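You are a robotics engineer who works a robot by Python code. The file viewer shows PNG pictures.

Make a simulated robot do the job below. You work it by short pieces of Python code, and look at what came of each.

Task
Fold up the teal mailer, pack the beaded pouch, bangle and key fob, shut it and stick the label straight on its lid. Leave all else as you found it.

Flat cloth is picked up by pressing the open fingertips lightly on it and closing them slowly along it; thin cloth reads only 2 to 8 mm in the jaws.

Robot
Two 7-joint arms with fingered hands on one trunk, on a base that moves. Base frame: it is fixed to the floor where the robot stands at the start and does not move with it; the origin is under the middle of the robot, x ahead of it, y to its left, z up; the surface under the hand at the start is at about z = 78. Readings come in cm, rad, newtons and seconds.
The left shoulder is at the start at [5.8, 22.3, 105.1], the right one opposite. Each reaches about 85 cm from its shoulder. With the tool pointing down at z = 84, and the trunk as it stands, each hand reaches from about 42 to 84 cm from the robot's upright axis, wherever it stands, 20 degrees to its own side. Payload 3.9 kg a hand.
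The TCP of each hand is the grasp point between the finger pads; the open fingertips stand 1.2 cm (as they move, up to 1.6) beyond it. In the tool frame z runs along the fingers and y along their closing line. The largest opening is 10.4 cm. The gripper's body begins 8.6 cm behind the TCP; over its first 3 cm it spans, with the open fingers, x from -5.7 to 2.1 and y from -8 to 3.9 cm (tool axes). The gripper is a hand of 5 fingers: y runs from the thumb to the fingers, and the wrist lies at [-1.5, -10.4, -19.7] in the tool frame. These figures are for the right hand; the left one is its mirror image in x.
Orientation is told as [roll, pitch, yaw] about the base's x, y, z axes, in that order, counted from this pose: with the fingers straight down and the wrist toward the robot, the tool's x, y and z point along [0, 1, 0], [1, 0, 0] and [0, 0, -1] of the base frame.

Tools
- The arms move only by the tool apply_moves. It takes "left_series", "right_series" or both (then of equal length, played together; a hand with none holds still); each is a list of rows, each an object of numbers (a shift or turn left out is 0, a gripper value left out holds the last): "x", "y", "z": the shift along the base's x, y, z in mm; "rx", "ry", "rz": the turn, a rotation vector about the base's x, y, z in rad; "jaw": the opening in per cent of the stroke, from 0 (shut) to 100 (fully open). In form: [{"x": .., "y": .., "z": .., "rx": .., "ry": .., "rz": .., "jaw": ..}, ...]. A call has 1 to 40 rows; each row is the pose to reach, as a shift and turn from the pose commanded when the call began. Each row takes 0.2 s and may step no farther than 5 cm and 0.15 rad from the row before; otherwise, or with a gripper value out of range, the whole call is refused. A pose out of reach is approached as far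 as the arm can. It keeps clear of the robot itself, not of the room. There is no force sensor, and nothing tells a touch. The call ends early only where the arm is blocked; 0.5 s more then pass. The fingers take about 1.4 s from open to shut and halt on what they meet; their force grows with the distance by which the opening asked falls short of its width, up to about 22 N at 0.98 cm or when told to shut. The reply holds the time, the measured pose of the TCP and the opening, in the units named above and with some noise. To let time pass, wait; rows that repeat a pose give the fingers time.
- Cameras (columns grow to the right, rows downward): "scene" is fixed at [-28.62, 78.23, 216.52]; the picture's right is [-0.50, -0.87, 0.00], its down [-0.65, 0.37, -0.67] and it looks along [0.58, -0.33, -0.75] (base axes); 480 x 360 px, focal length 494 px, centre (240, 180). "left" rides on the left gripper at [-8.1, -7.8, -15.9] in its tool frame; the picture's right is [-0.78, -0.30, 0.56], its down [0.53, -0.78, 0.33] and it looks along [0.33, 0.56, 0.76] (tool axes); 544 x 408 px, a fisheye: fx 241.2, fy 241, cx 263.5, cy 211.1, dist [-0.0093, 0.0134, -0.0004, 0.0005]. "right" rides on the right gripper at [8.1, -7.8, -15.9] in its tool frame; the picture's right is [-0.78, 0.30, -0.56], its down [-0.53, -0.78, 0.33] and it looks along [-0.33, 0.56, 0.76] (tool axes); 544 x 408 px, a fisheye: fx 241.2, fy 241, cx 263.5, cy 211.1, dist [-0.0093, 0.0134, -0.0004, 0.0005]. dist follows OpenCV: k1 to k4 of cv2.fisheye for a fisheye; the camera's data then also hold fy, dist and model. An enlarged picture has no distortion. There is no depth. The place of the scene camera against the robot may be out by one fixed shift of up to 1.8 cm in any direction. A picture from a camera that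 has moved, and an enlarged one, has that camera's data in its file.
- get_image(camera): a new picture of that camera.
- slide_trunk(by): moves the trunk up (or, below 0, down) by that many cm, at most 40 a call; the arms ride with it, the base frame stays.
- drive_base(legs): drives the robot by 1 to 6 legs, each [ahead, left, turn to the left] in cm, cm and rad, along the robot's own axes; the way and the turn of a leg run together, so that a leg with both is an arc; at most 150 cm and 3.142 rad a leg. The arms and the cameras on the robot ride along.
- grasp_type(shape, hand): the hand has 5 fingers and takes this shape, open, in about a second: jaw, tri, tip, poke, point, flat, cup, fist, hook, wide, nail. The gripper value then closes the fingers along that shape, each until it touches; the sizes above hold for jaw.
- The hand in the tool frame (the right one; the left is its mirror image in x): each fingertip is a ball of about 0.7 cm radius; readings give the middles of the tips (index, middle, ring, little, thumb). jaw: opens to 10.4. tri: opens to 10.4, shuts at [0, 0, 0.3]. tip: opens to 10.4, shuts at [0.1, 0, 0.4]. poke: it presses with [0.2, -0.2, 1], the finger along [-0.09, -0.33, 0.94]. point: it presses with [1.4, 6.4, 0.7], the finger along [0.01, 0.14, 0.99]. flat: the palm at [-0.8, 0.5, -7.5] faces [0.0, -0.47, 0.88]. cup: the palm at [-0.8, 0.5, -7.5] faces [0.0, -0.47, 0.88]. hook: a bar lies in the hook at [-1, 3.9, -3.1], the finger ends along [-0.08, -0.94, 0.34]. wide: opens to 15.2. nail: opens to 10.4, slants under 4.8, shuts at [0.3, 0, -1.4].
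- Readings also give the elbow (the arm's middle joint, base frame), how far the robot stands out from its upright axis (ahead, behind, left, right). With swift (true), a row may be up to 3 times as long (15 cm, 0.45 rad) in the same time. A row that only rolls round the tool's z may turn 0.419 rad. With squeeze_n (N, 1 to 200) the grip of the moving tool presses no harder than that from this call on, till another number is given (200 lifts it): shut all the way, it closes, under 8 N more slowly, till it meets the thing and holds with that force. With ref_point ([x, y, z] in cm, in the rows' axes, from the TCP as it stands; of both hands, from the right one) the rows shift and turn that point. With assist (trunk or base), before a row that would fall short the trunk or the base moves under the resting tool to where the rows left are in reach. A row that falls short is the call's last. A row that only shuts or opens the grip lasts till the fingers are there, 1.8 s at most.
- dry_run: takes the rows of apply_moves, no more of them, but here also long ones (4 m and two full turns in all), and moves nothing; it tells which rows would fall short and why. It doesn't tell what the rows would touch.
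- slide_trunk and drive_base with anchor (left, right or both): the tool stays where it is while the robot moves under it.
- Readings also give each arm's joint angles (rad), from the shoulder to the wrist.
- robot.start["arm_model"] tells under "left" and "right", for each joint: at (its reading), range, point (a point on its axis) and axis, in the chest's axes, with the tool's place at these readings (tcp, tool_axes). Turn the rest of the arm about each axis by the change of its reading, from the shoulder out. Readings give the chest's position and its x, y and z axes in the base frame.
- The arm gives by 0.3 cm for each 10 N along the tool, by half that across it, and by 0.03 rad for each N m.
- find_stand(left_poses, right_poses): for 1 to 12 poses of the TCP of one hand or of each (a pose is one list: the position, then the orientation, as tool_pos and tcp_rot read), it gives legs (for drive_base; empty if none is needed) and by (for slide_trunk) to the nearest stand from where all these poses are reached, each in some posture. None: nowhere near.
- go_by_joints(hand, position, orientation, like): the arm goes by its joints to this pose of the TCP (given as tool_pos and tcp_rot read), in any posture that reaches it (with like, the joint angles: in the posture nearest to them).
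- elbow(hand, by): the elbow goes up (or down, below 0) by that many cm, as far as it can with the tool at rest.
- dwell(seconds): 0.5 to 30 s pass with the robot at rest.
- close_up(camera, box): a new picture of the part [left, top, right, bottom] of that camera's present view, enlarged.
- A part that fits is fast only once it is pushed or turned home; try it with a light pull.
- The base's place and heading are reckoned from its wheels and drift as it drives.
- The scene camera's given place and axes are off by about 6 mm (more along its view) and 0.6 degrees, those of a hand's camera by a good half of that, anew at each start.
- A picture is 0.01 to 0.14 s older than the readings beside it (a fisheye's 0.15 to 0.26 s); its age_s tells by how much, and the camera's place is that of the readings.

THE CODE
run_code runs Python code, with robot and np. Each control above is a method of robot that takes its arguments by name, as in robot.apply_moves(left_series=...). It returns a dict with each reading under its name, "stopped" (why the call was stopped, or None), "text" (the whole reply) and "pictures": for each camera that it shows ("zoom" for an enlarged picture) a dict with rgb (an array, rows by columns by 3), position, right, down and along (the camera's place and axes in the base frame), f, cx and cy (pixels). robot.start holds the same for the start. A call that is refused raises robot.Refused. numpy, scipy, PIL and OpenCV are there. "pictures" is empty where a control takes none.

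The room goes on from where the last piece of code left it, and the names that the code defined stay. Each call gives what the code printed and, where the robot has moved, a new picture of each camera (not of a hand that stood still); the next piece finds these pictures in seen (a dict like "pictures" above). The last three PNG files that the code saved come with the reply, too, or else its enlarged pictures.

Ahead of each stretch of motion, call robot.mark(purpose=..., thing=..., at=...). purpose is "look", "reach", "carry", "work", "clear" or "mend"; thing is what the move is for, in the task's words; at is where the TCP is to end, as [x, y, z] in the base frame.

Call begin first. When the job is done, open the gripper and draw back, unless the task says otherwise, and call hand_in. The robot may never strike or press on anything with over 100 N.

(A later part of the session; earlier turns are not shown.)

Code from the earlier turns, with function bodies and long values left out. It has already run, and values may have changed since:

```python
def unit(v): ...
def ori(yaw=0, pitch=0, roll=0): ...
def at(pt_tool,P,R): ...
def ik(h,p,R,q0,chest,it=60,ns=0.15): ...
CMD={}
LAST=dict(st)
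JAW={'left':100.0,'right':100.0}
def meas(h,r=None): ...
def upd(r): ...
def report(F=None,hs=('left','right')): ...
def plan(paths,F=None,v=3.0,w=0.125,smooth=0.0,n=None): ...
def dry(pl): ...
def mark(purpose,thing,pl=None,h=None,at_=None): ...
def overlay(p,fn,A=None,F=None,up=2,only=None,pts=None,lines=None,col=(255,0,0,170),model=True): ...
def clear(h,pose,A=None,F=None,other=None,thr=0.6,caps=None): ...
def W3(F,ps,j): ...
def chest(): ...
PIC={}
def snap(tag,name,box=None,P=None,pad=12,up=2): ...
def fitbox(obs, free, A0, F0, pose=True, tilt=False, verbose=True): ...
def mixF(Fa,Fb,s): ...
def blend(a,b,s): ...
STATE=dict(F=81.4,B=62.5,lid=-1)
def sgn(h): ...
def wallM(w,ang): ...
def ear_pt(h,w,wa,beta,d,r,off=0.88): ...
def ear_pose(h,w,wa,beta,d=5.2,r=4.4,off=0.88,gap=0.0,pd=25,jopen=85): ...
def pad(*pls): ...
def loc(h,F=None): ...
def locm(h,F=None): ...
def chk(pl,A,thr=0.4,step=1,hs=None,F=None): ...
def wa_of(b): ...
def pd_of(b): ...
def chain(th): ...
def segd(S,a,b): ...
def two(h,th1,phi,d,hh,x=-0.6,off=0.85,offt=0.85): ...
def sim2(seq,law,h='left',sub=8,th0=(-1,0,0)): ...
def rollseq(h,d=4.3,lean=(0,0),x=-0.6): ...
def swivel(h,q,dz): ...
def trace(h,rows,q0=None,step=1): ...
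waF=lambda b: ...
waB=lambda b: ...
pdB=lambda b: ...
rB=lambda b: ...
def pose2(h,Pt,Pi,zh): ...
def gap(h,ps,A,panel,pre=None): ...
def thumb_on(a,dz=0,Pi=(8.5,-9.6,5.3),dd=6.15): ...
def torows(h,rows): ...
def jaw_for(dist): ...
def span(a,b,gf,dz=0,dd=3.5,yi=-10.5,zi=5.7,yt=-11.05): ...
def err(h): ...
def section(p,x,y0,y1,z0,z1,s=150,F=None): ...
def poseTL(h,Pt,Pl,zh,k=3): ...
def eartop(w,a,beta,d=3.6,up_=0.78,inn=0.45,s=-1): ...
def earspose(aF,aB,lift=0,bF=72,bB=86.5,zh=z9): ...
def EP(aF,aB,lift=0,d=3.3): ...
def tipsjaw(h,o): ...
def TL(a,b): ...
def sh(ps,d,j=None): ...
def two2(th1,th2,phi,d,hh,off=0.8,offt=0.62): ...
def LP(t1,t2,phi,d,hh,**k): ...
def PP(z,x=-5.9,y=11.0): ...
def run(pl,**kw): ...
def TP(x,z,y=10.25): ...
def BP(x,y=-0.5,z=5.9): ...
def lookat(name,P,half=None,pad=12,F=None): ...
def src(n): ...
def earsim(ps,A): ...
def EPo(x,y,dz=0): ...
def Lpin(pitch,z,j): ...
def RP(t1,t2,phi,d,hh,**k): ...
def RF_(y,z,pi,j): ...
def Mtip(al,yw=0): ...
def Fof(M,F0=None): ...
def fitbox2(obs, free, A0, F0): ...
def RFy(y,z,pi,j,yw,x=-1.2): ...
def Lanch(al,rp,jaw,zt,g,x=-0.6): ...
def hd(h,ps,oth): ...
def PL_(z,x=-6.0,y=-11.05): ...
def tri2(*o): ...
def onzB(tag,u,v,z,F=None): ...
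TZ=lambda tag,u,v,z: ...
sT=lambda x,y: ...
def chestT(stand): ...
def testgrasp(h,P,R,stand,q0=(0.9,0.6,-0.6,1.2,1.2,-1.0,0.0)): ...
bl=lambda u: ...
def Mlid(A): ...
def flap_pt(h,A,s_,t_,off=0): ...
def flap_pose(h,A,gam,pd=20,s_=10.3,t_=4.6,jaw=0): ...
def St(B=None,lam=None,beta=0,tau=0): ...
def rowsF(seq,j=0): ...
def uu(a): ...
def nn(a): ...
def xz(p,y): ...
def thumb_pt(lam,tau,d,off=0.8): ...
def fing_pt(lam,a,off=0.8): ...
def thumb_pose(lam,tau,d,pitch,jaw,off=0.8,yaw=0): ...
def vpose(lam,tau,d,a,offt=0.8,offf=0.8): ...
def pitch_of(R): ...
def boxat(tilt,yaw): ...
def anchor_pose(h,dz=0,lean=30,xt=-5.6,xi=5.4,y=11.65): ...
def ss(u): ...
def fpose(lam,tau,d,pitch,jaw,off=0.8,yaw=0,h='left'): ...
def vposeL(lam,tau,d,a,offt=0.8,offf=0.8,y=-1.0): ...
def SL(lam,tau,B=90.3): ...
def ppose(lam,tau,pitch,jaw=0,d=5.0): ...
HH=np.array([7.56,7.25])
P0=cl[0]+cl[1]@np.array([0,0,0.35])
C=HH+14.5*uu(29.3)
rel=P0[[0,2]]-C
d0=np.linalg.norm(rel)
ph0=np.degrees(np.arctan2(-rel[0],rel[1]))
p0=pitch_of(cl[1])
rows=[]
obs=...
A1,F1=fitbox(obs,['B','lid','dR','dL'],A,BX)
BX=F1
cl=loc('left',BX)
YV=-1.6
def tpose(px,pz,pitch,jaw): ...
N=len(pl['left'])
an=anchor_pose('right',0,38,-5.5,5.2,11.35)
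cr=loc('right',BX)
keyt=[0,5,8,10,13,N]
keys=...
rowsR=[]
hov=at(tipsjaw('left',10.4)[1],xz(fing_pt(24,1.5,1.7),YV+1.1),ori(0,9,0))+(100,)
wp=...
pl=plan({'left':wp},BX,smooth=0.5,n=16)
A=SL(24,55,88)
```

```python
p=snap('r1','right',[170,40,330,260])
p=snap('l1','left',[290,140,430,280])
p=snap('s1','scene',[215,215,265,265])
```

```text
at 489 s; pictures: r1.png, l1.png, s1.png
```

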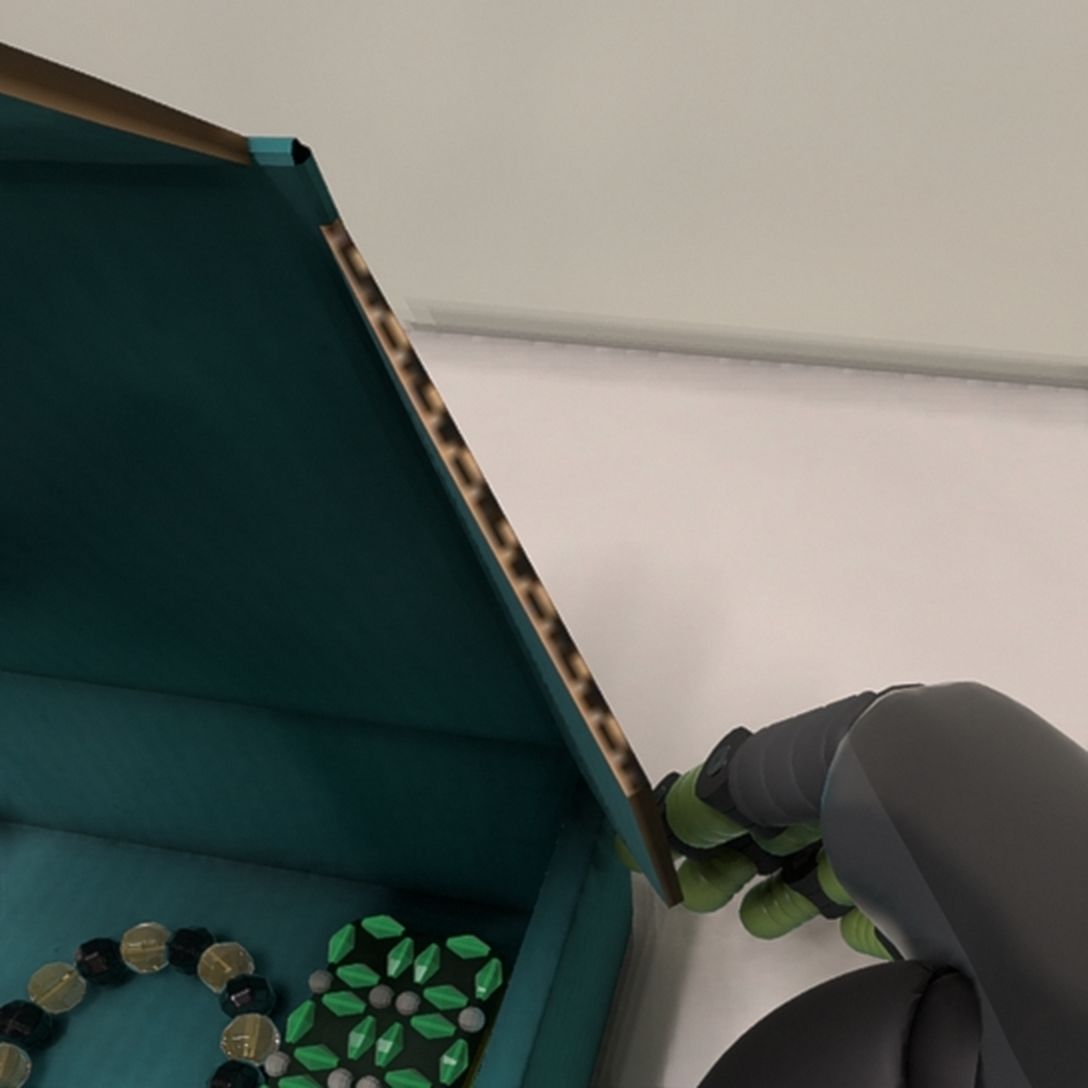

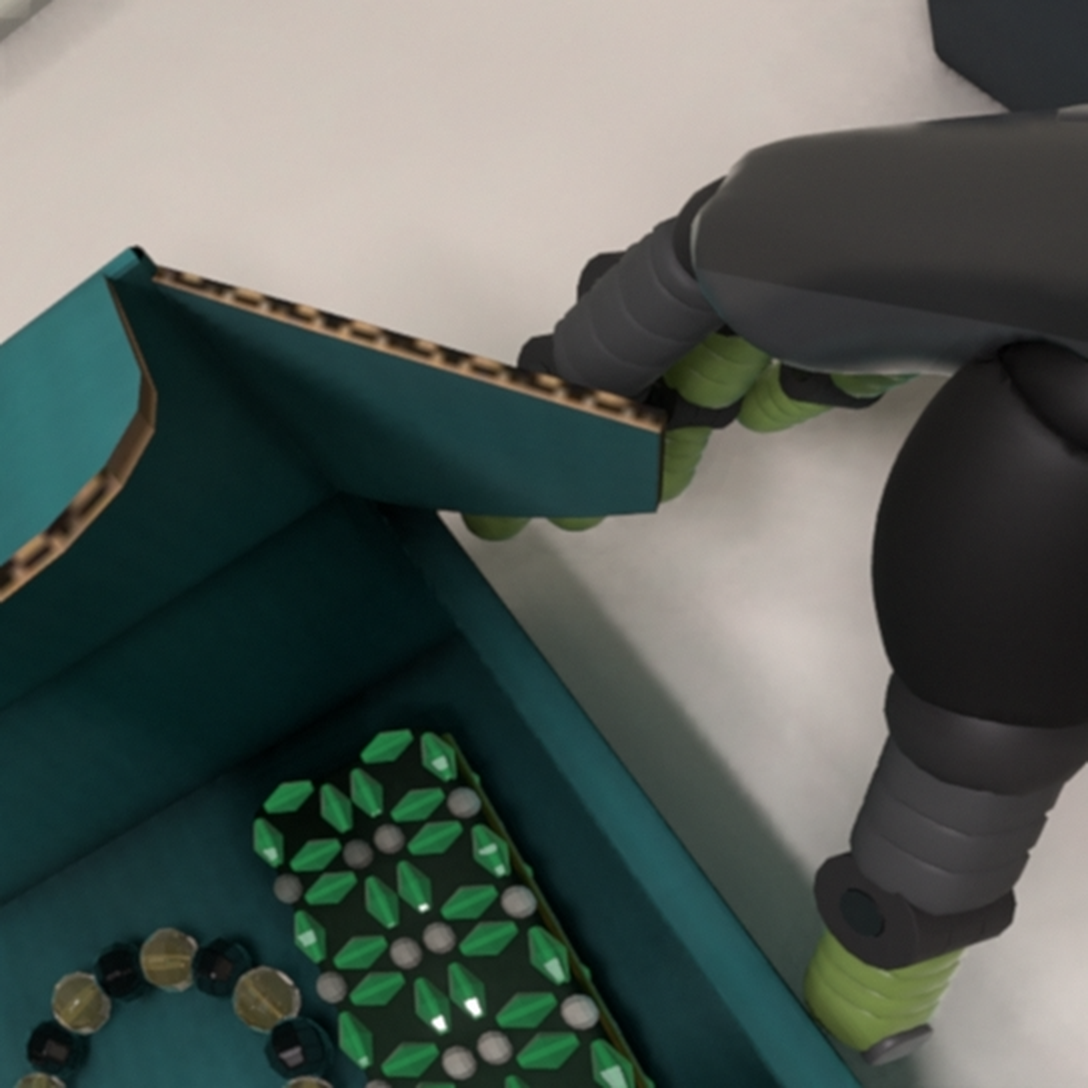

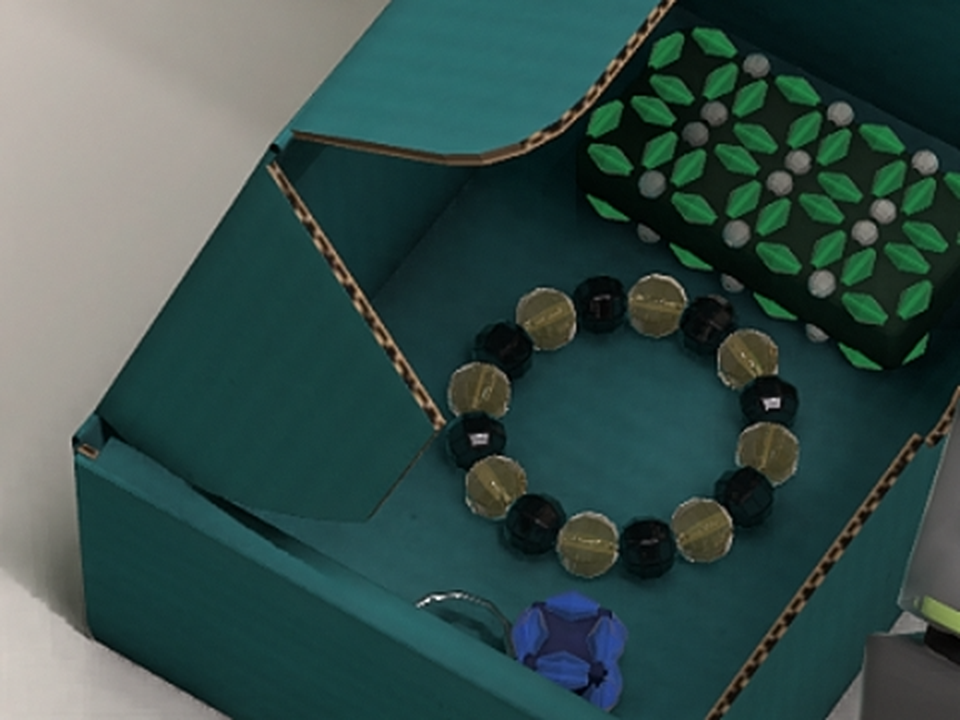

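```python
r=upd(robot.dwell(seconds=0.5)) if False else None
p=snap('s0','scene',[205,170,315,280]); pr_=snap('r0','right',[0,30,290,370]); pl_=snap('l0','left',[170,140,440,400])
print(robot.get_image(camera='scene')['text'][:1500])
```

```text
taken
at 493 s; pictures: s0.png, r0.png, l0.png
```

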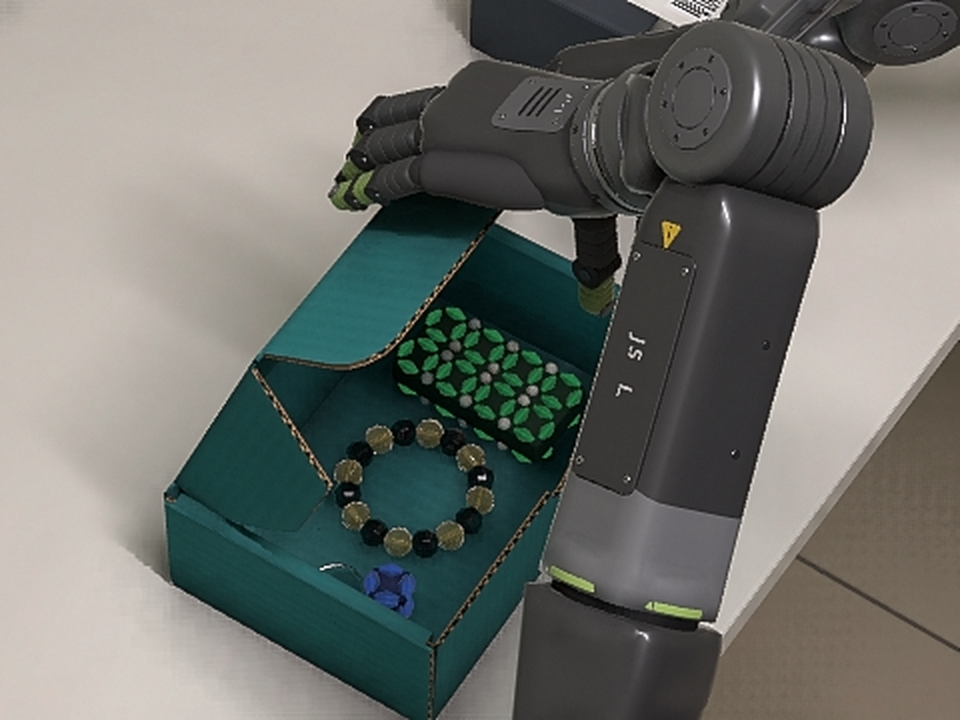

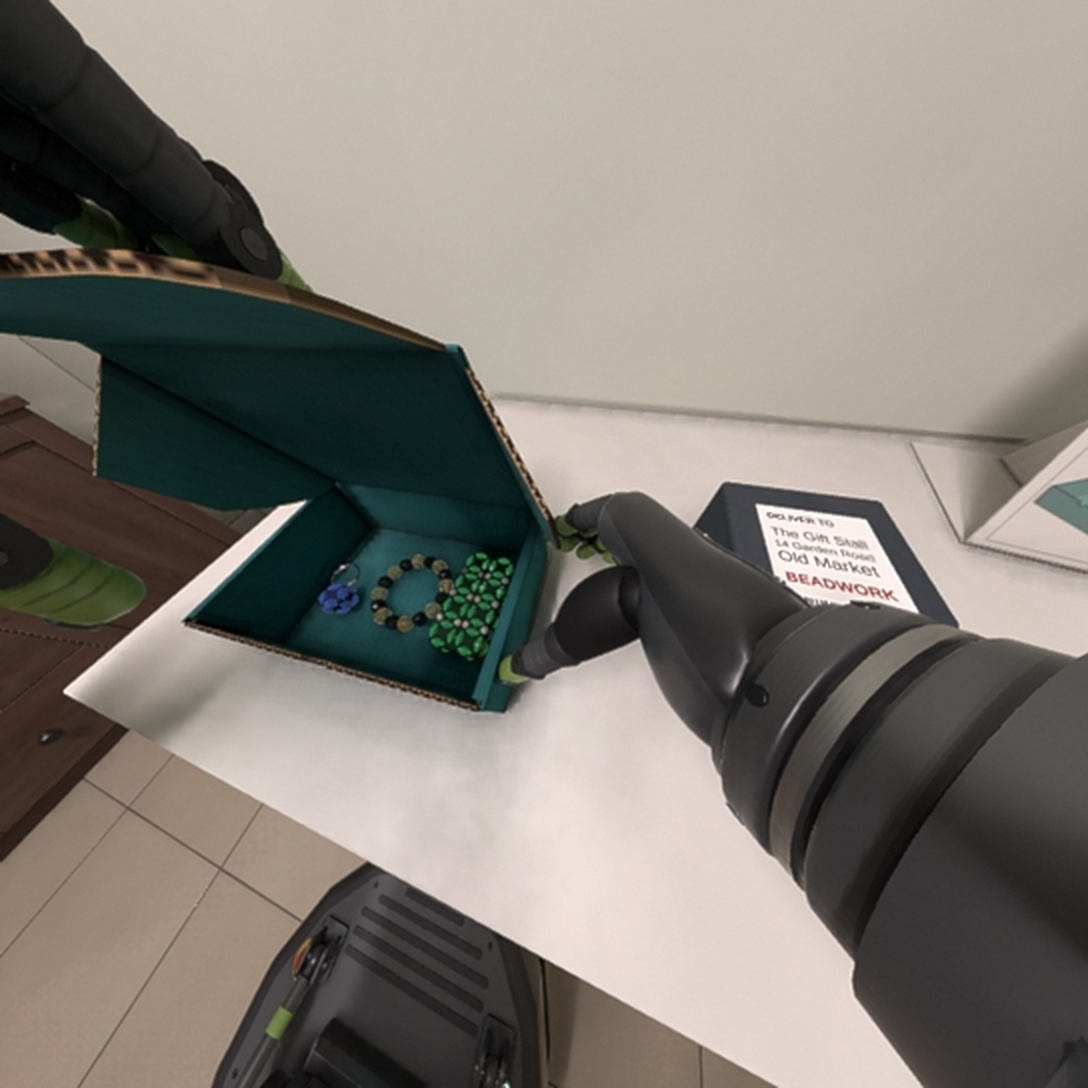

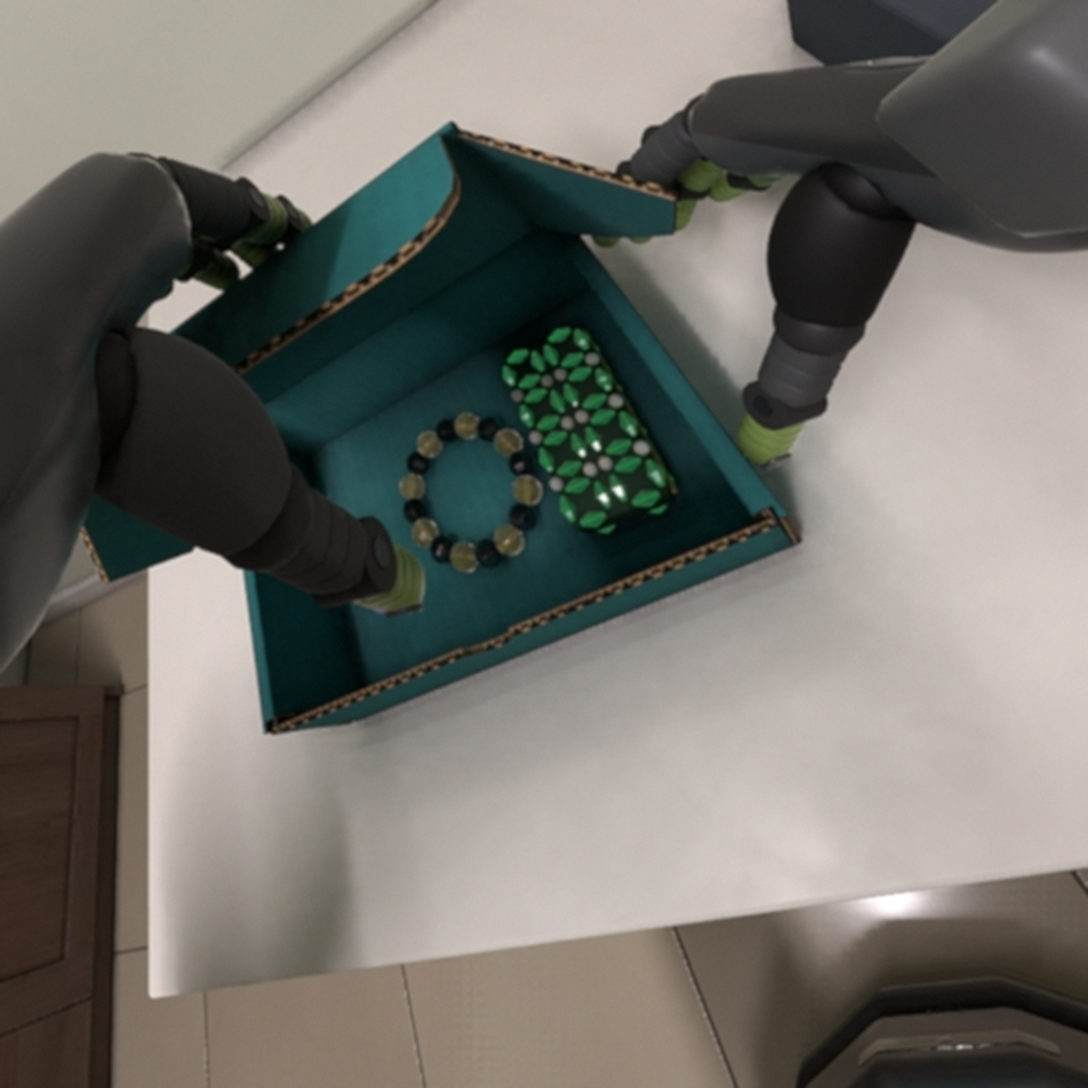

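```python
A=SL(23,45,89); A.update(dR=58,dL=80)
obs=[('s0','oL',1,172,583),('s0','oL',2,165,494),('s0','oL',3,430,643),('s0','lid',2,253,364),('s0','dL',5,331,487),('s0','dL',4,298,528),('s0','lid',1,177,481),
     ('r0','lid',3,457,347),('r0','dL',5,95,474),('r0','oL',3,183,621),('r0','oR',3,483,711),('r0','oR',0,505,711),('r0','dR',5,548,517),
     ('l0','lid',3,452,124),('l0','dR',5,676,197),('l0','dR',4,674,233),('l0','oR',0,800,540),('l0','oL',3,267,732),('l0','dL',5,106,582),('l0','oL',0,352,722),('l0','tuck',5,433,228),('l0','tuck',6,458,186),('s0','tuck',4,381,357),('s0','tuck',2,338,368)]
A1,F1=fitbox(obs,['B','lid','dR','dL','tuck','F'],A,BX)
print('lam',A1['B']+A1['lid']-90, BX.l(F1.o))
overlay(PIC['s0'],'s0.png',A1,F1); overlay(PIC['r0'],'r0.png',A1,F1); overlay(PIC['l0'],'l0.png',A1,F1)
for h in ('left','right'): print(h,np.round(F1.l(CMD[h][0]),2))
```

```text
s0 oL 1 0.26;  s0 oL 2 0.11;  s0 oL 3 0.28;  s0 lid 2 0.21;  s0 dL 5 0.02;  s0 dL 4 0.09;  s0 lid 1 0.03;  r0 lid 3 0.24;  r0 dL 5 0.09;  r0 oL 3 0.03;  r0 oR 3 0.32;  r0 oR 0 0.15;  r0 dR 5 0.14;  l0 lid 3 0.19;  l0 dR 5 0.15;  l0 dR 4 0.1;  l0 oR 0 0.05;  l0 oL 3 0.14;  l0 dL 5 0.11;  l0 oL 0 0.35;  l0 tuck 5 1.03;  l0 tuck 6 0.64;  s0 tuck 4 0.92;  s0 tuck 2 0.08;
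pose in T [ 16.82 -27.9   -0.08] 2.7 tilt [0. 0.] {'B': np.float64(87.9), 'lid': np.float64(22.4), 'dR': np.float64(52.6), 'dL': np.float64(79.5), 'tuck': np.float64(44.4), 'F': np.float64(89.0)}
lam 20.3845902976023 [-0.647  1.323 -0.   ]
left [-1.49 -2.89 19.29]
right [  0.19 -13.08   6.77]
at 493 s; pictures: s0.png, r0.png, l0.png
```

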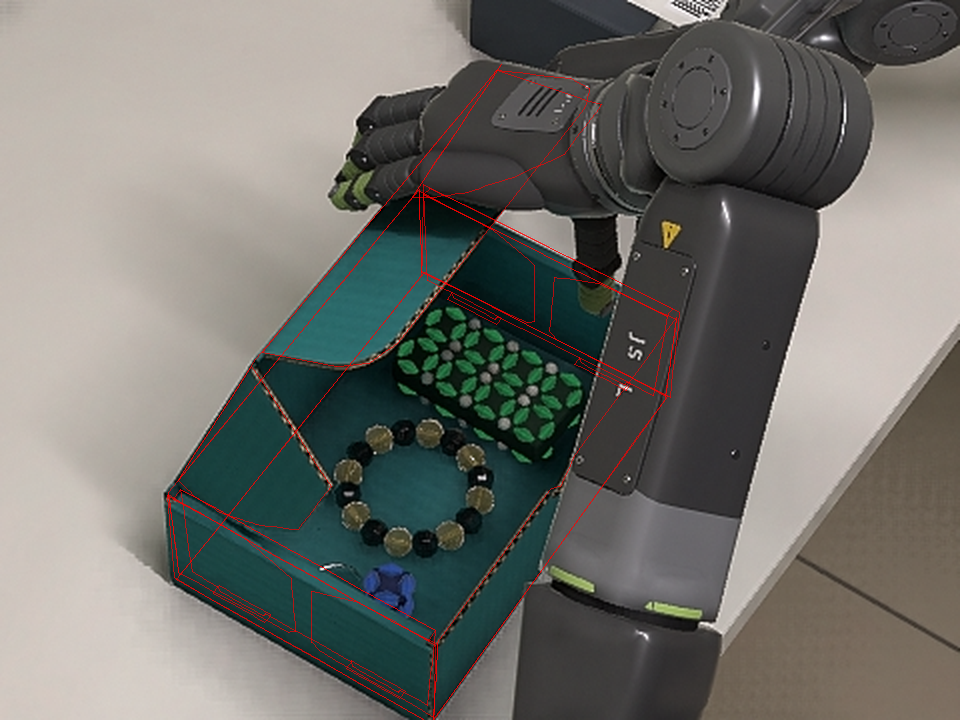

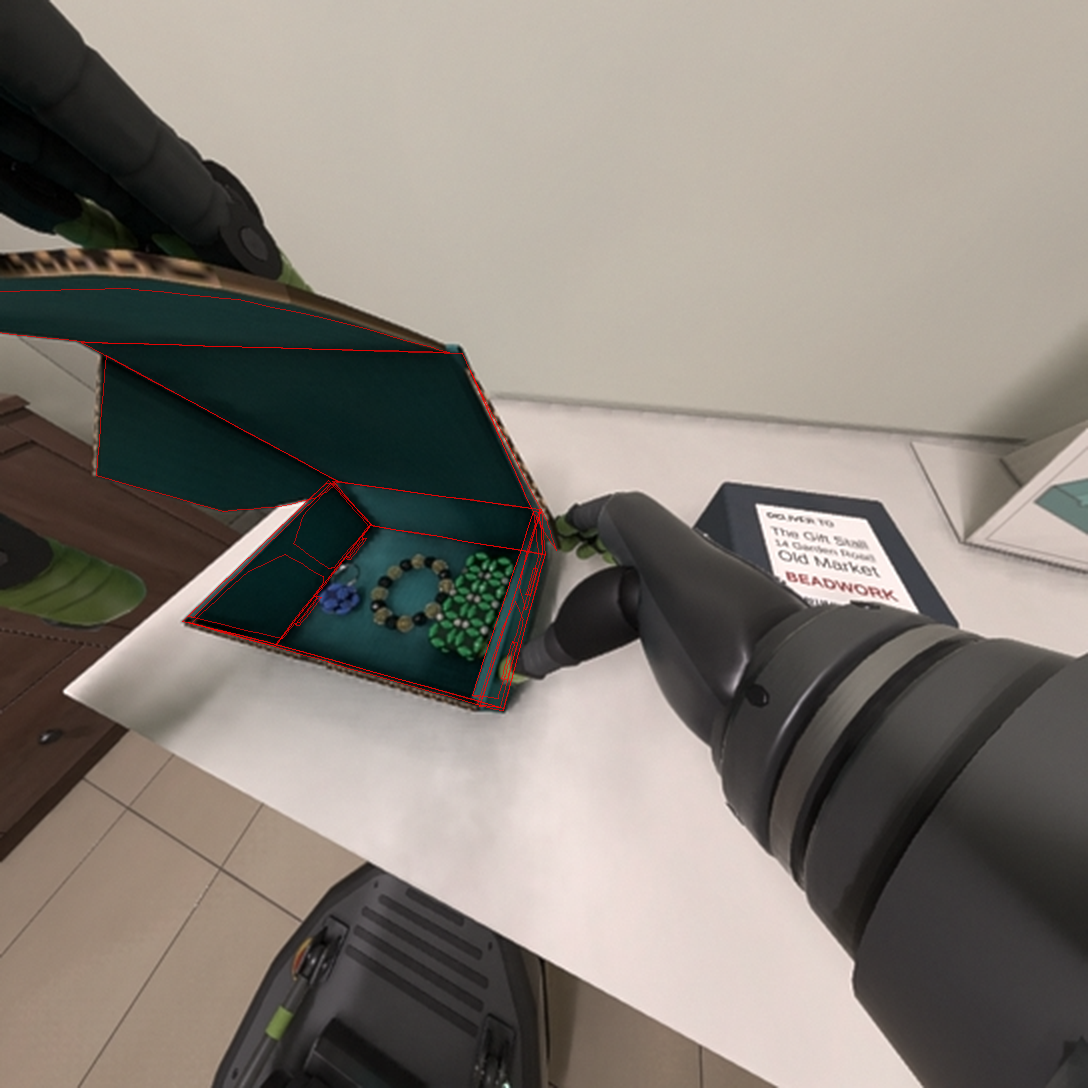

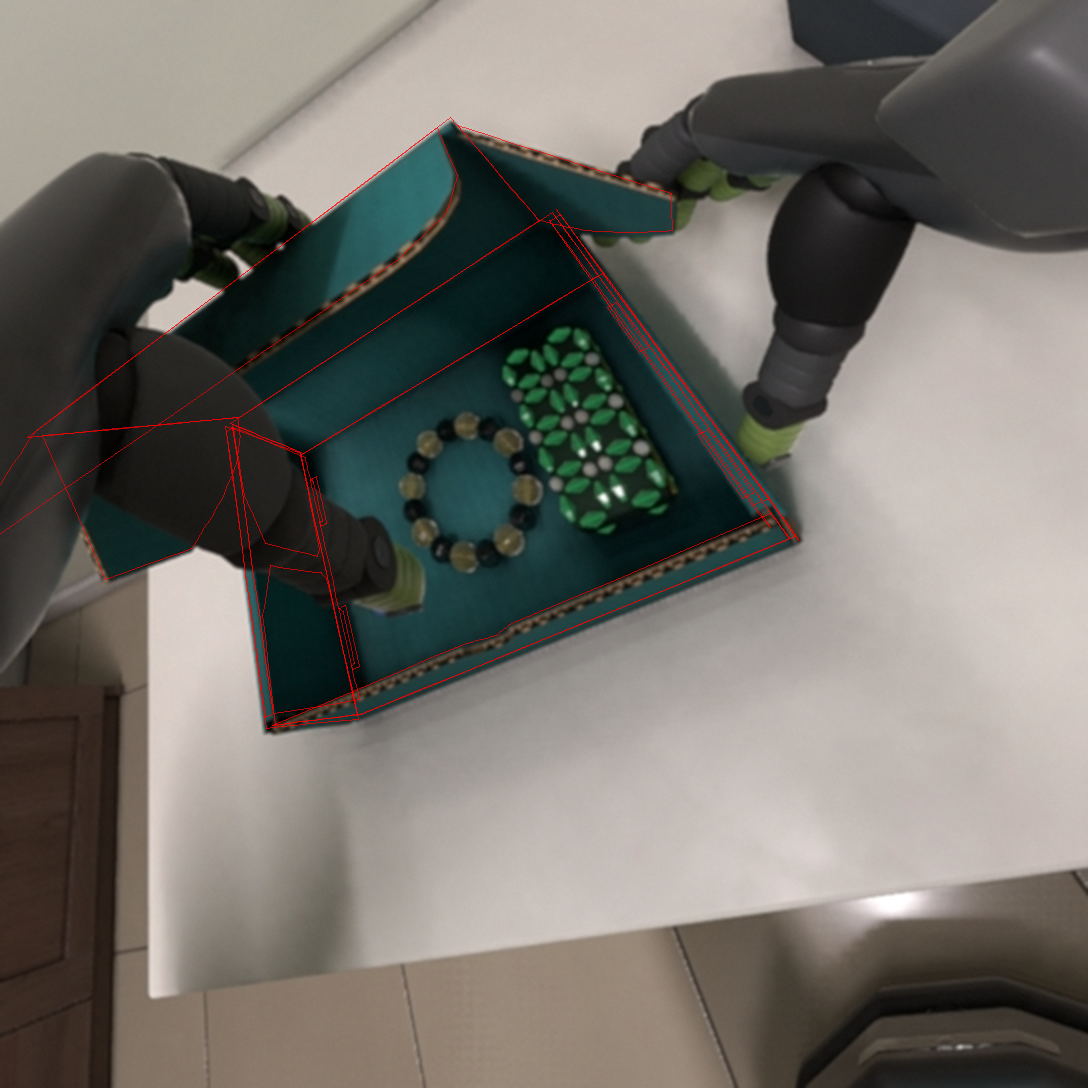

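```python
BX=F1; STATE.update(B=87.9,lid=22.4,dL=79.5,dR=52.6,tuck=44,F=89)
def SS(lam,dL,dR,tau=44,B=88):
    A=St(B=B,lam=lam,tau=tau); A.update(dL=dL,dR=dR); return A
def Hof(B): return np.array([7.5+7.15*np.cos(np.radians(B)),0.1+7.15*np.sin(np.radians(B))])
def sidev(h,lam,beta,offt=0.8,offf=0.8,psi=52,B=88,s_t=10.3,t=4.3,s_f=10.6,y_f=7.8):
    s=sgn(h); H=xz(Hof(B),0); u=xz(uu(lam),0); n=xz(nn(lam),0); o=np.array([0,s,0.]); b=np.radians(beta)
    Pt=H+s_t*u+10.55*o+t*(-n*np.sin(b)+o*np.cos(b))+offt*(n*np.cos(b)+o*np.sin(b))
    Pi=H+s_f*u+y_f*o+offf*n
    c=unit(Pi-Pt); m=unit(np.cross(c,u)); m*=-np.sign(m@o)
    return pose2(h,Pt,Pi,-u*np.sin(np.radians(psi))+m*np.cos(np.radians(psi)))
r=upd(robot.dry_run(left_series=[{'x':0}])) if False else None
for h in ('left','right'):
    q=np.array(LAST[h+'_joint angles']); print(h)
    for lam,beta,B in ((20.4,52,88),(20.4,72,88),(20.4,94,88),(36,94,89),(52,94,90),(60,80,90)):
        ps=sidev(h,lam,beta,B=B); x=W3(BX,ps[:2],ps[2])
        print(lam,beta,np.round(ps[0],1),round(ps[2]),clear(h,x,SS(lam,beta,beta,B=B),thr=0.9)); q=trace(h,[x]*4,q,step=9) if False else q
        for k in range(4): q,e,P=ik(h,x[0],x[1],q,chest(),it=14,ns=0.1)
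        print('     ',round(e,2),q.round(2),BX.l(P[3]).round(0),BX.l(P[5]).round(0),np.linalg.norm(P[5]-P[1]).round(0))
a=sidev('left',20.4,94);b=sidev('right',20.4,94); print(clear('left',W3(BX,a[:2],a[2]),None,other=W3(BX,b[:2],b[2])))
```

```text
left
20.4 52 [ 3.4 11.  16.8] 54 ['lid:f0d -0.1', 'dL:td -0.1']
      0.0 [ 1.39  0.37 -0.52  1.05  1.49 -1.52 -0.39] [-23.  34.  18.] [ 3. 27. 32.] 57.0
20.4 72 [ 3.  10.5 16.7] 50 ['lid:f0d -0.1', 'dL:td -0.1']
      0.0 [ 1.27  0.47 -0.53  1.3   1.45 -1.33 -0.12] [-26.  37.  16.] [-1. 27. 31.] 53.0
20.4 94 [ 2.6  9.8 16.6] 44 ['lid:f0d -0.1', 'dL:td -0.1']
      0.0 [ 1.16  0.55 -0.55  1.53  1.31 -1.14  0.21] [-28.  39.  13.] [-5. 26. 29.] 48.0
36 94 [ 0.2  9.8 14.8] 44 ['lid:f0d -0.1', 'dL:td -0.1']
      0.0 [ 0.96  0.63 -0.52  1.78  1.19 -0.9   0.14] [-32.  42.  10.] [-11.  26.  25.] 43.0
52 94 [-1.7  9.8 12.5] 44 ['lid:f0d -0.1', 'dL:td -0.1']
      0.0 [ 0.75  0.68 -0.49  1.93  1.07 -0.61 -0.02] [-37.  44.   7.] [-15.  26.  19.] 39.0
60 80 [-2.3 10.3 11.3] 48 ['lid:f0d -0.1', 'dL:td -0.1', 'oL:td 0.7', 'sL:td 0.7', 'iL:td 0.9']
      0.0 [ 0.77  0.76 -0.58  1.92  1.23 -0.53 -0.3 ] [-37.  46.   8.] [-15.  27.  18.] 40.0
right
20.4 52 [  3.4 -11.   16.8] 54 ['lid:f0d -0.1', 'dR:td -0.1']
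      0.0 [ 1.6   0.41 -0.96  0.83  1.88 -1.4  -0.57] [-26. -33.  24.] [  3. -27.  32.] 59.0
20.4 72 [  3.  -10.5  16.7] 50 ['lid:f0d -0.1', 'dR:td -0.1']
      0.0 [ 1.48  0.53 -0.91  1.13  1.8  -1.19 -0.29] [-28. -37.  21.] [ -1. -27.  31.] 55.0
20.4 94 [ 2.6 -9.8 16.6] 44 ['lid:f0d -0.1', 'dR:td -0.1']
      0.0 [ 1.39  0.64 -0.91  1.4   1.64 -0.95  0.07] [-31. -40.  19.] [ -5. -26.  29.] 51.0
36 94 [ 0.2 -9.8 14.8] 44 ['lid:f0d -0.1', 'dR:td -0.1']
      0.0 [ 1.2   0.76 -0.87  1.66  1.51 -0.69  0.01] [-35. -43.  16.] [-11. -26.  25.] 45.0
52 94 [-1.7 -9.8 12.5] 44 ['lid:f0d -0.1', 'dR:td -0.1']
      0.0 [ 1.    0.84 -0.84  1.82  1.42 -0.39 -0.17] [-39. -44.  13.] [-15. -26.  19.] 42.0
60 80 [ -2.3 -10.3  11.3] 48 ['lid:f0d -0.1', 'dR:td -0.1', 'oR:td 0.7', 'sR:td 0.7']
      0.0 [ 0.98  0.85 -0.83  1.8   1.62 -0.42 -0.58] [-39. -44.  12.] [-15. -27.  18.] 42.0
[]
at 493 s; pictures: none, as the robot has not moved
```

```python
A=SS(20.4,79.5,52.6)
cl=loc('left',BX); cr=loc('right',BX)
hL=sidev('left',20.4,79.5,1.7,1.5); hR=sidev('right',20.4,52.6,1.7,1.5)
wpL=[(cl[0]+[0.3,4.5,0.3],blend(cl,hL,0.12)[1],100,2.0),(np.array([0.3,8.5,19.0]),blend(cl,hL,0.55)[1],100,1.8),(hL[0]+[-0.4,1.2,0.9],blend(cl,hL,0.9)[1],82,1.5),hL+(1.0,)]
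wpR=[(cr[0]+[1.0,-3.3,0.5],cr[1],JAW['right'],1.6),(np.array([2.6,-17,12.5]),blend(cr,hR,0.45)[1],88,2.4),(hR[0]+[0.3,-2.6,0.5],blend(cr,hR,0.92)[1],78,2.2),hR+(1.2,)]
pl=plan({'left':wpL,'right':wpR},BX,smooth=0.5); print(len(pl['left']),hL[2],hR[2]); chk(pl,A,thr=0.75)
q=trace('left',pl['left'],step=4); q=trace('right',pl['right'],step=4); r_=dry(pl)
```

```text
14 57.919718198988356 60.257047025588605
0 left ['lid:f0m 0.3', 'tuck:f0m 0.3']
1 left ['lid:f0m 0.4', 'tuck:f0m 0.4']
2 left ['lid:f0m 0.5', 'tuck:f0m 0.5']
3 left ['lid:f0m 0.7', 'tuck:f0m 0.7']
5 left ['tuck:t0 0.5']
6 left ['tuck:t0 0.6']
13 left ['lid:f0d 0.6']
13 right ['lid:f0d 0.6']
0 0.0 [ 1.43  0.06 -0.85  1.6   0.4  -1.86  0.91] el [-22.  23.  19.] wr [-15.   0.  37.] 47.0
4 0.0 [ 1.41  0.36 -0.8   1.73  0.74 -1.61  0.8 ] el [-23.  33.  19.] wr [-13.  11.  37.] 44.0
8 0.0 [ 1.33  0.56 -0.69  1.62  1.16 -1.31  0.4 ] el [-26.  39.  17.] wr [-8. 22. 35.] 46.0
12 0.0 [ 1.3   0.54 -0.63  1.34  1.5  -1.25 -0.06] el [-26.  39.  17.] wr [-2. 28. 31.] 52.0
13 0.0 [ 1.3   0.53 -0.63  1.31  1.52 -1.25 -0.09] el [-26.  39.  17.] wr [-1. 28. 31.] 52.0
0 0.0 [ 1.3   0.82 -1.12  1.64  1.23 -0.85  1.01] el [-35. -44.  18.] wr [-11. -26.  22.] 46.0
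4 0.0 [ 1.36  0.79 -1.04  1.42  1.59 -0.93  0.41] el [-34. -43.  19.] wr [ -7. -31.  25.] 50.0
8 0.0 [ 1.49  0.58 -0.93  1.04  1.81 -1.25 -0.25] el [-29. -38.  21.] wr [ -0. -32.  30.] 57.0
12 0.0 [ 1.61  0.36 -0.91  0.73  1.84 -1.47 -0.62] el [-25. -32.  25.] wr [  4. -28.  33.] 60.0
13 0.0 [ 1.61  0.35 -0.91  0.72  1.83 -1.47 -0.64] el [-25. -31.  25.] wr [  4. -27.  33.] 60.0
dry 14 every row is in reach
left fingertips at the last pose, as now bent (base frame): [[55.3, 38.0, 96.2], [56.0, 39.4, 95.5], [56.5, 41.0, 95.2], [56.5, 43.2, 96.2], [44.6, 41.3, 93.0]]
right fingertips at the last pose, as now bent (base frame): [[60.5, 26.0, 96.1], [62.1, 26.0, 95.5], [63.8, 26.0, 95.3], [65.8, 25.6, 96.3], [60.2, 15.6, 93.9]]
at 496 s; pictures: scene
```

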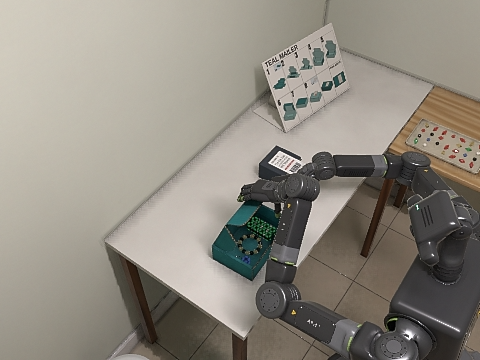

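```python
p=snap('s0','scene',[205,170,315,280]); pr_=snap('r0','right',[0,30,290,370]); pl_=snap('l0','left',[170,140,440,400])
A=SS(20.4,79.5,52.6)
overlay(PIC['s0'],'s0.png',A,BX); overlay(PIC['r0'],'r0.png',A,BX); overlay(PIC['l0'],'l0.png',A,BX)
```

```text
at 499 s; pictures: s0.png, r0.png, l0.png
```

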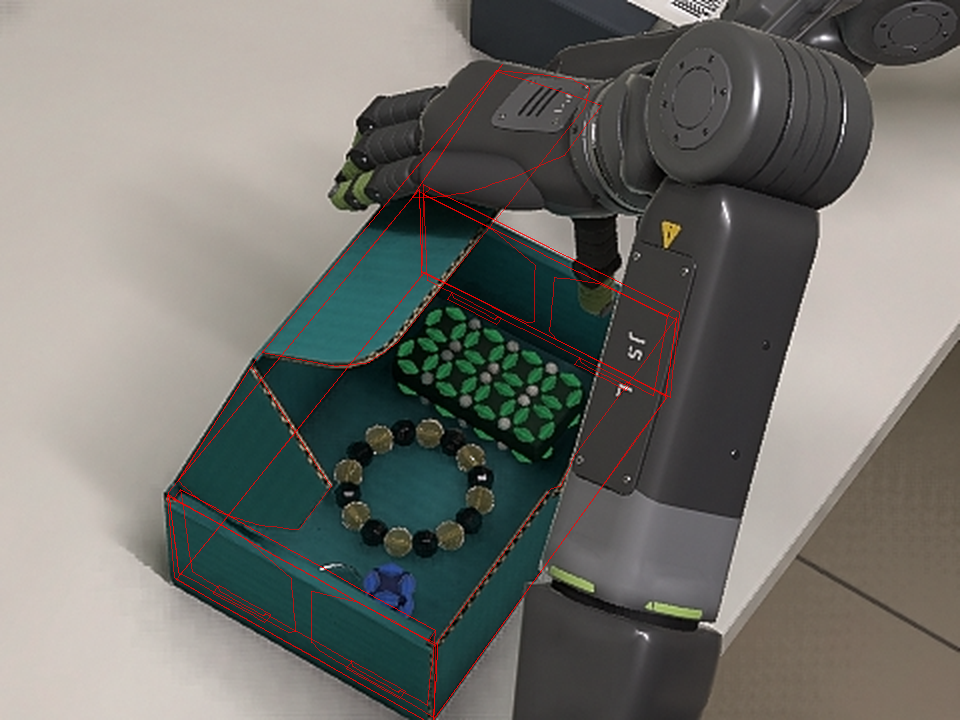

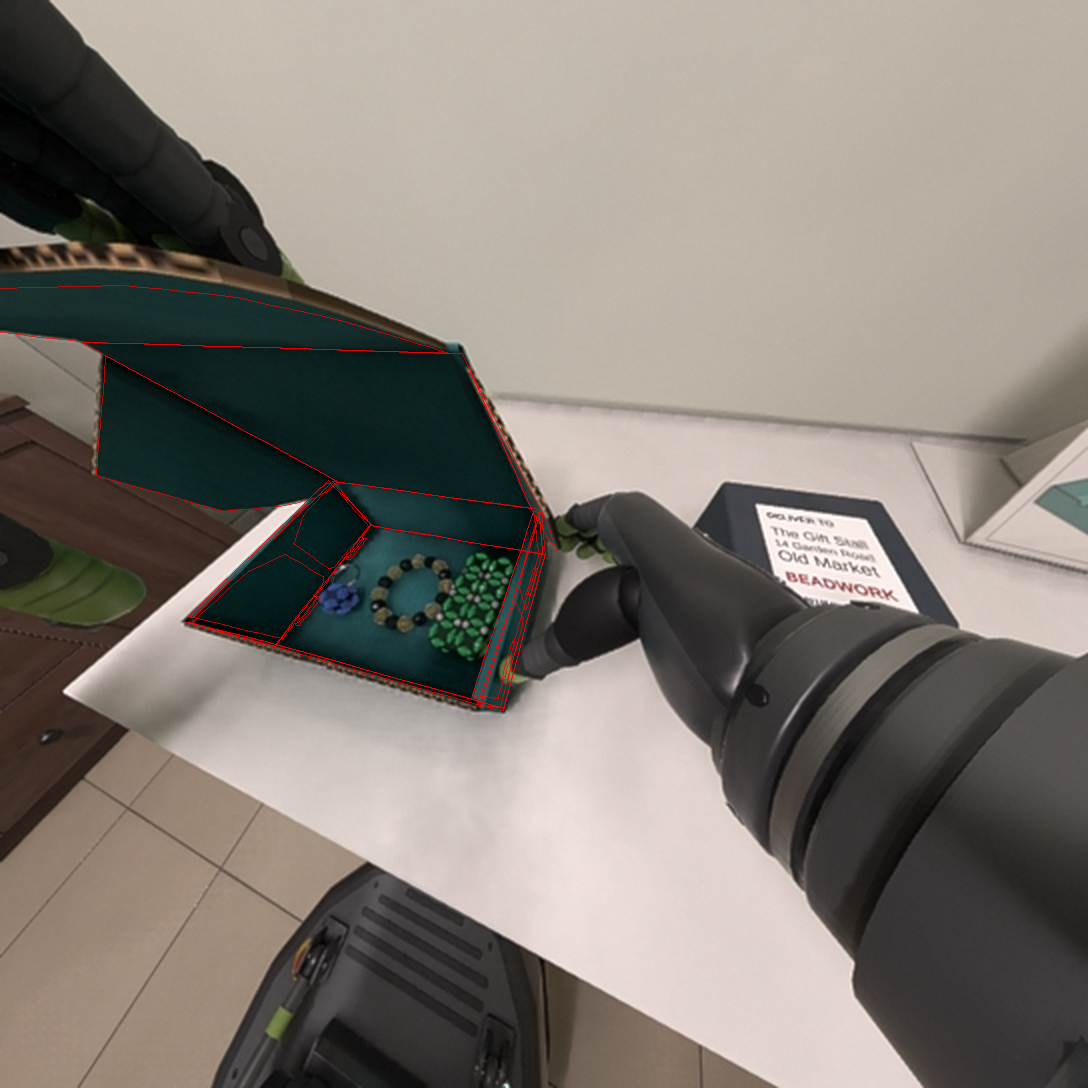

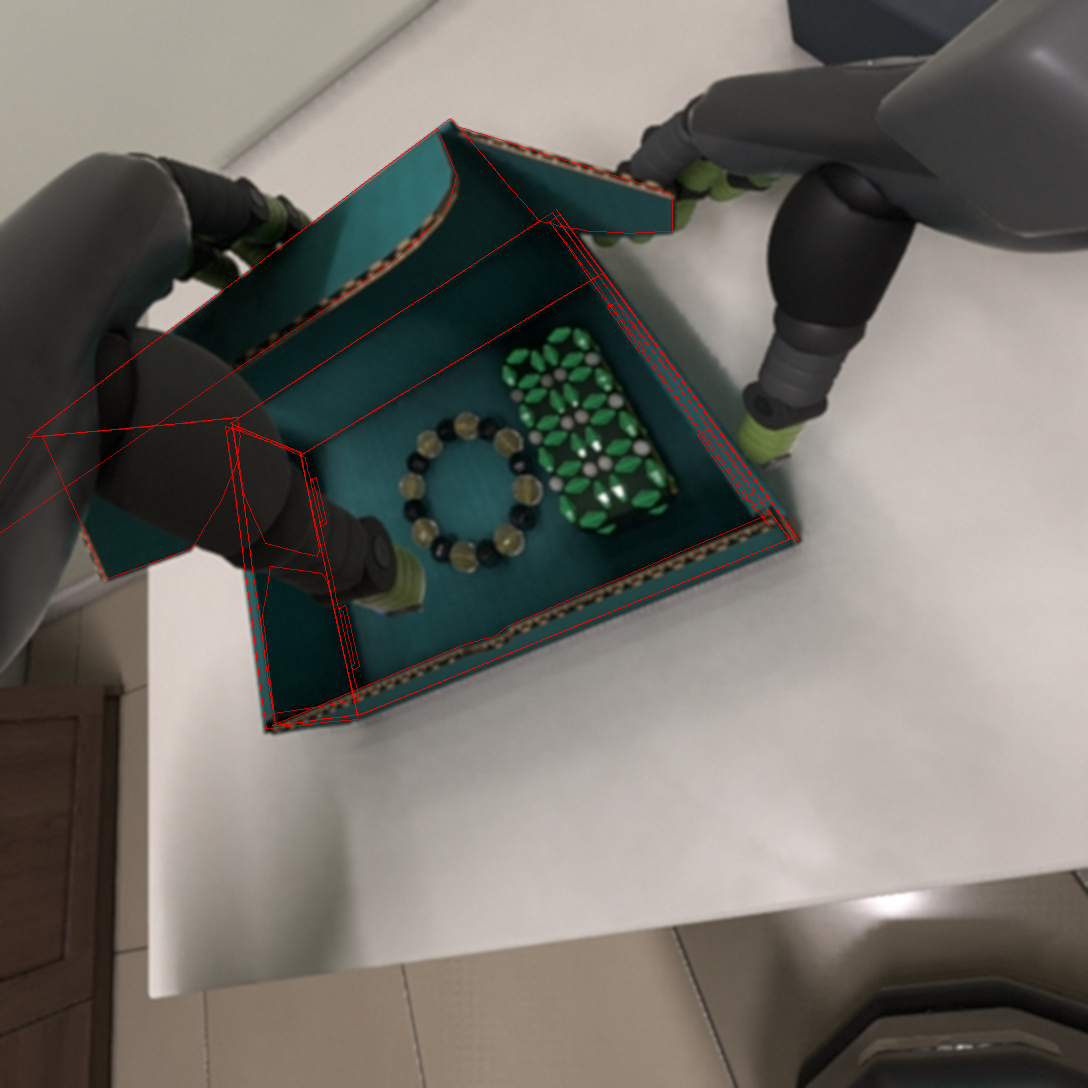

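```python
wpL=[(cl[0]+[0.4,4.5,0.7],blend(cl,hL,0.12)[1],100,2.0),(np.array([0.3,9.0,19.7]),blend(cl,hL,0.55)[1],100,1.8),(hL[0]+[-0.3,1.3,0.9],blend(cl,hL,0.9)[1],82,1.5),hL+(1.0,)]
pl=plan({'left':wpL,'right':wpR},BX,smooth=0.5); chk(pl,SS(20,79.5,52.6,43),thr=0.5); r_=dry(pl)
mark('mend','dust flaps of the teal mailer, one of which sprang out',pl,'right')
r=run(pl); report(BX,['left','right'])
p=snap('s0','scene',[205,170,315,280]); pr_=snap('r0','right'); pl_=snap('l0','left')
A=SS(20.4,79.5,52.6)
overlay(PIC['s0'],'s0.png',A,BX); overlay(PIC['r0'],'r0.png',A,BX); overlay(PIC['l0'],'l0.png',A,BX)
```

```text
0 left ['lid:f0m 0.2', 'tuck:f0m 0.2']
dry 14 every row is in reach
left fingertips at the last pose, as now bent (base frame): [[55.3, 38.0, 96.2], [56.0, 39.4, 95.5], [56.5, 41.0, 95.2], [56.5, 43.2, 96.2], [44.6, 41.3, 93.0]]
right fingertips at the last pose, as now bent (base frame): [[60.5, 26.0, 96.1], [62.1, 26.0, 95.5], [63.8, 26.0, 95.3], [65.8, 25.6, 96.3], [60.2, 15.6, 93.9]]
t 505.7 stopped None
left tcp [ 3.1  10.64 16.6 ] err [-0.13 -0.06 -0.16] [ 0.006  0.001 -0.003] open 6.04 jaw q [ 1.25  0.46 -0.48  1.34  1.4  -1.35 -0.08] elbow [-26.  37.  15.]
   tips [[5.32, 7.69, 17.52], [6.59, 8.73, 16.72], [7.77, 9.89, 16.51], [8.66, 11.4, 16.78], [0.29, 12.92, 15.37]]
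right tcp [  3.77 -11.44  17.18] err [-0.25 -0.08  0.13] [0.001 0.005 0.006] open 6.34 wide q [ 1.63  0.39 -0.98  0.77  1.91 -1.45 -0.62] elbow [-25. -32.  25.]
   tips [[5.15, -7.87, 17.79], [6.56, -8.62, 17.21], [8.02, -9.42, 17.05], [9.69, -10.32, 17.57], [1.69, -14.53, 16.08]]
at 506 s; pictures: scene, right, left, s0.png, r0.png, l0.png
```

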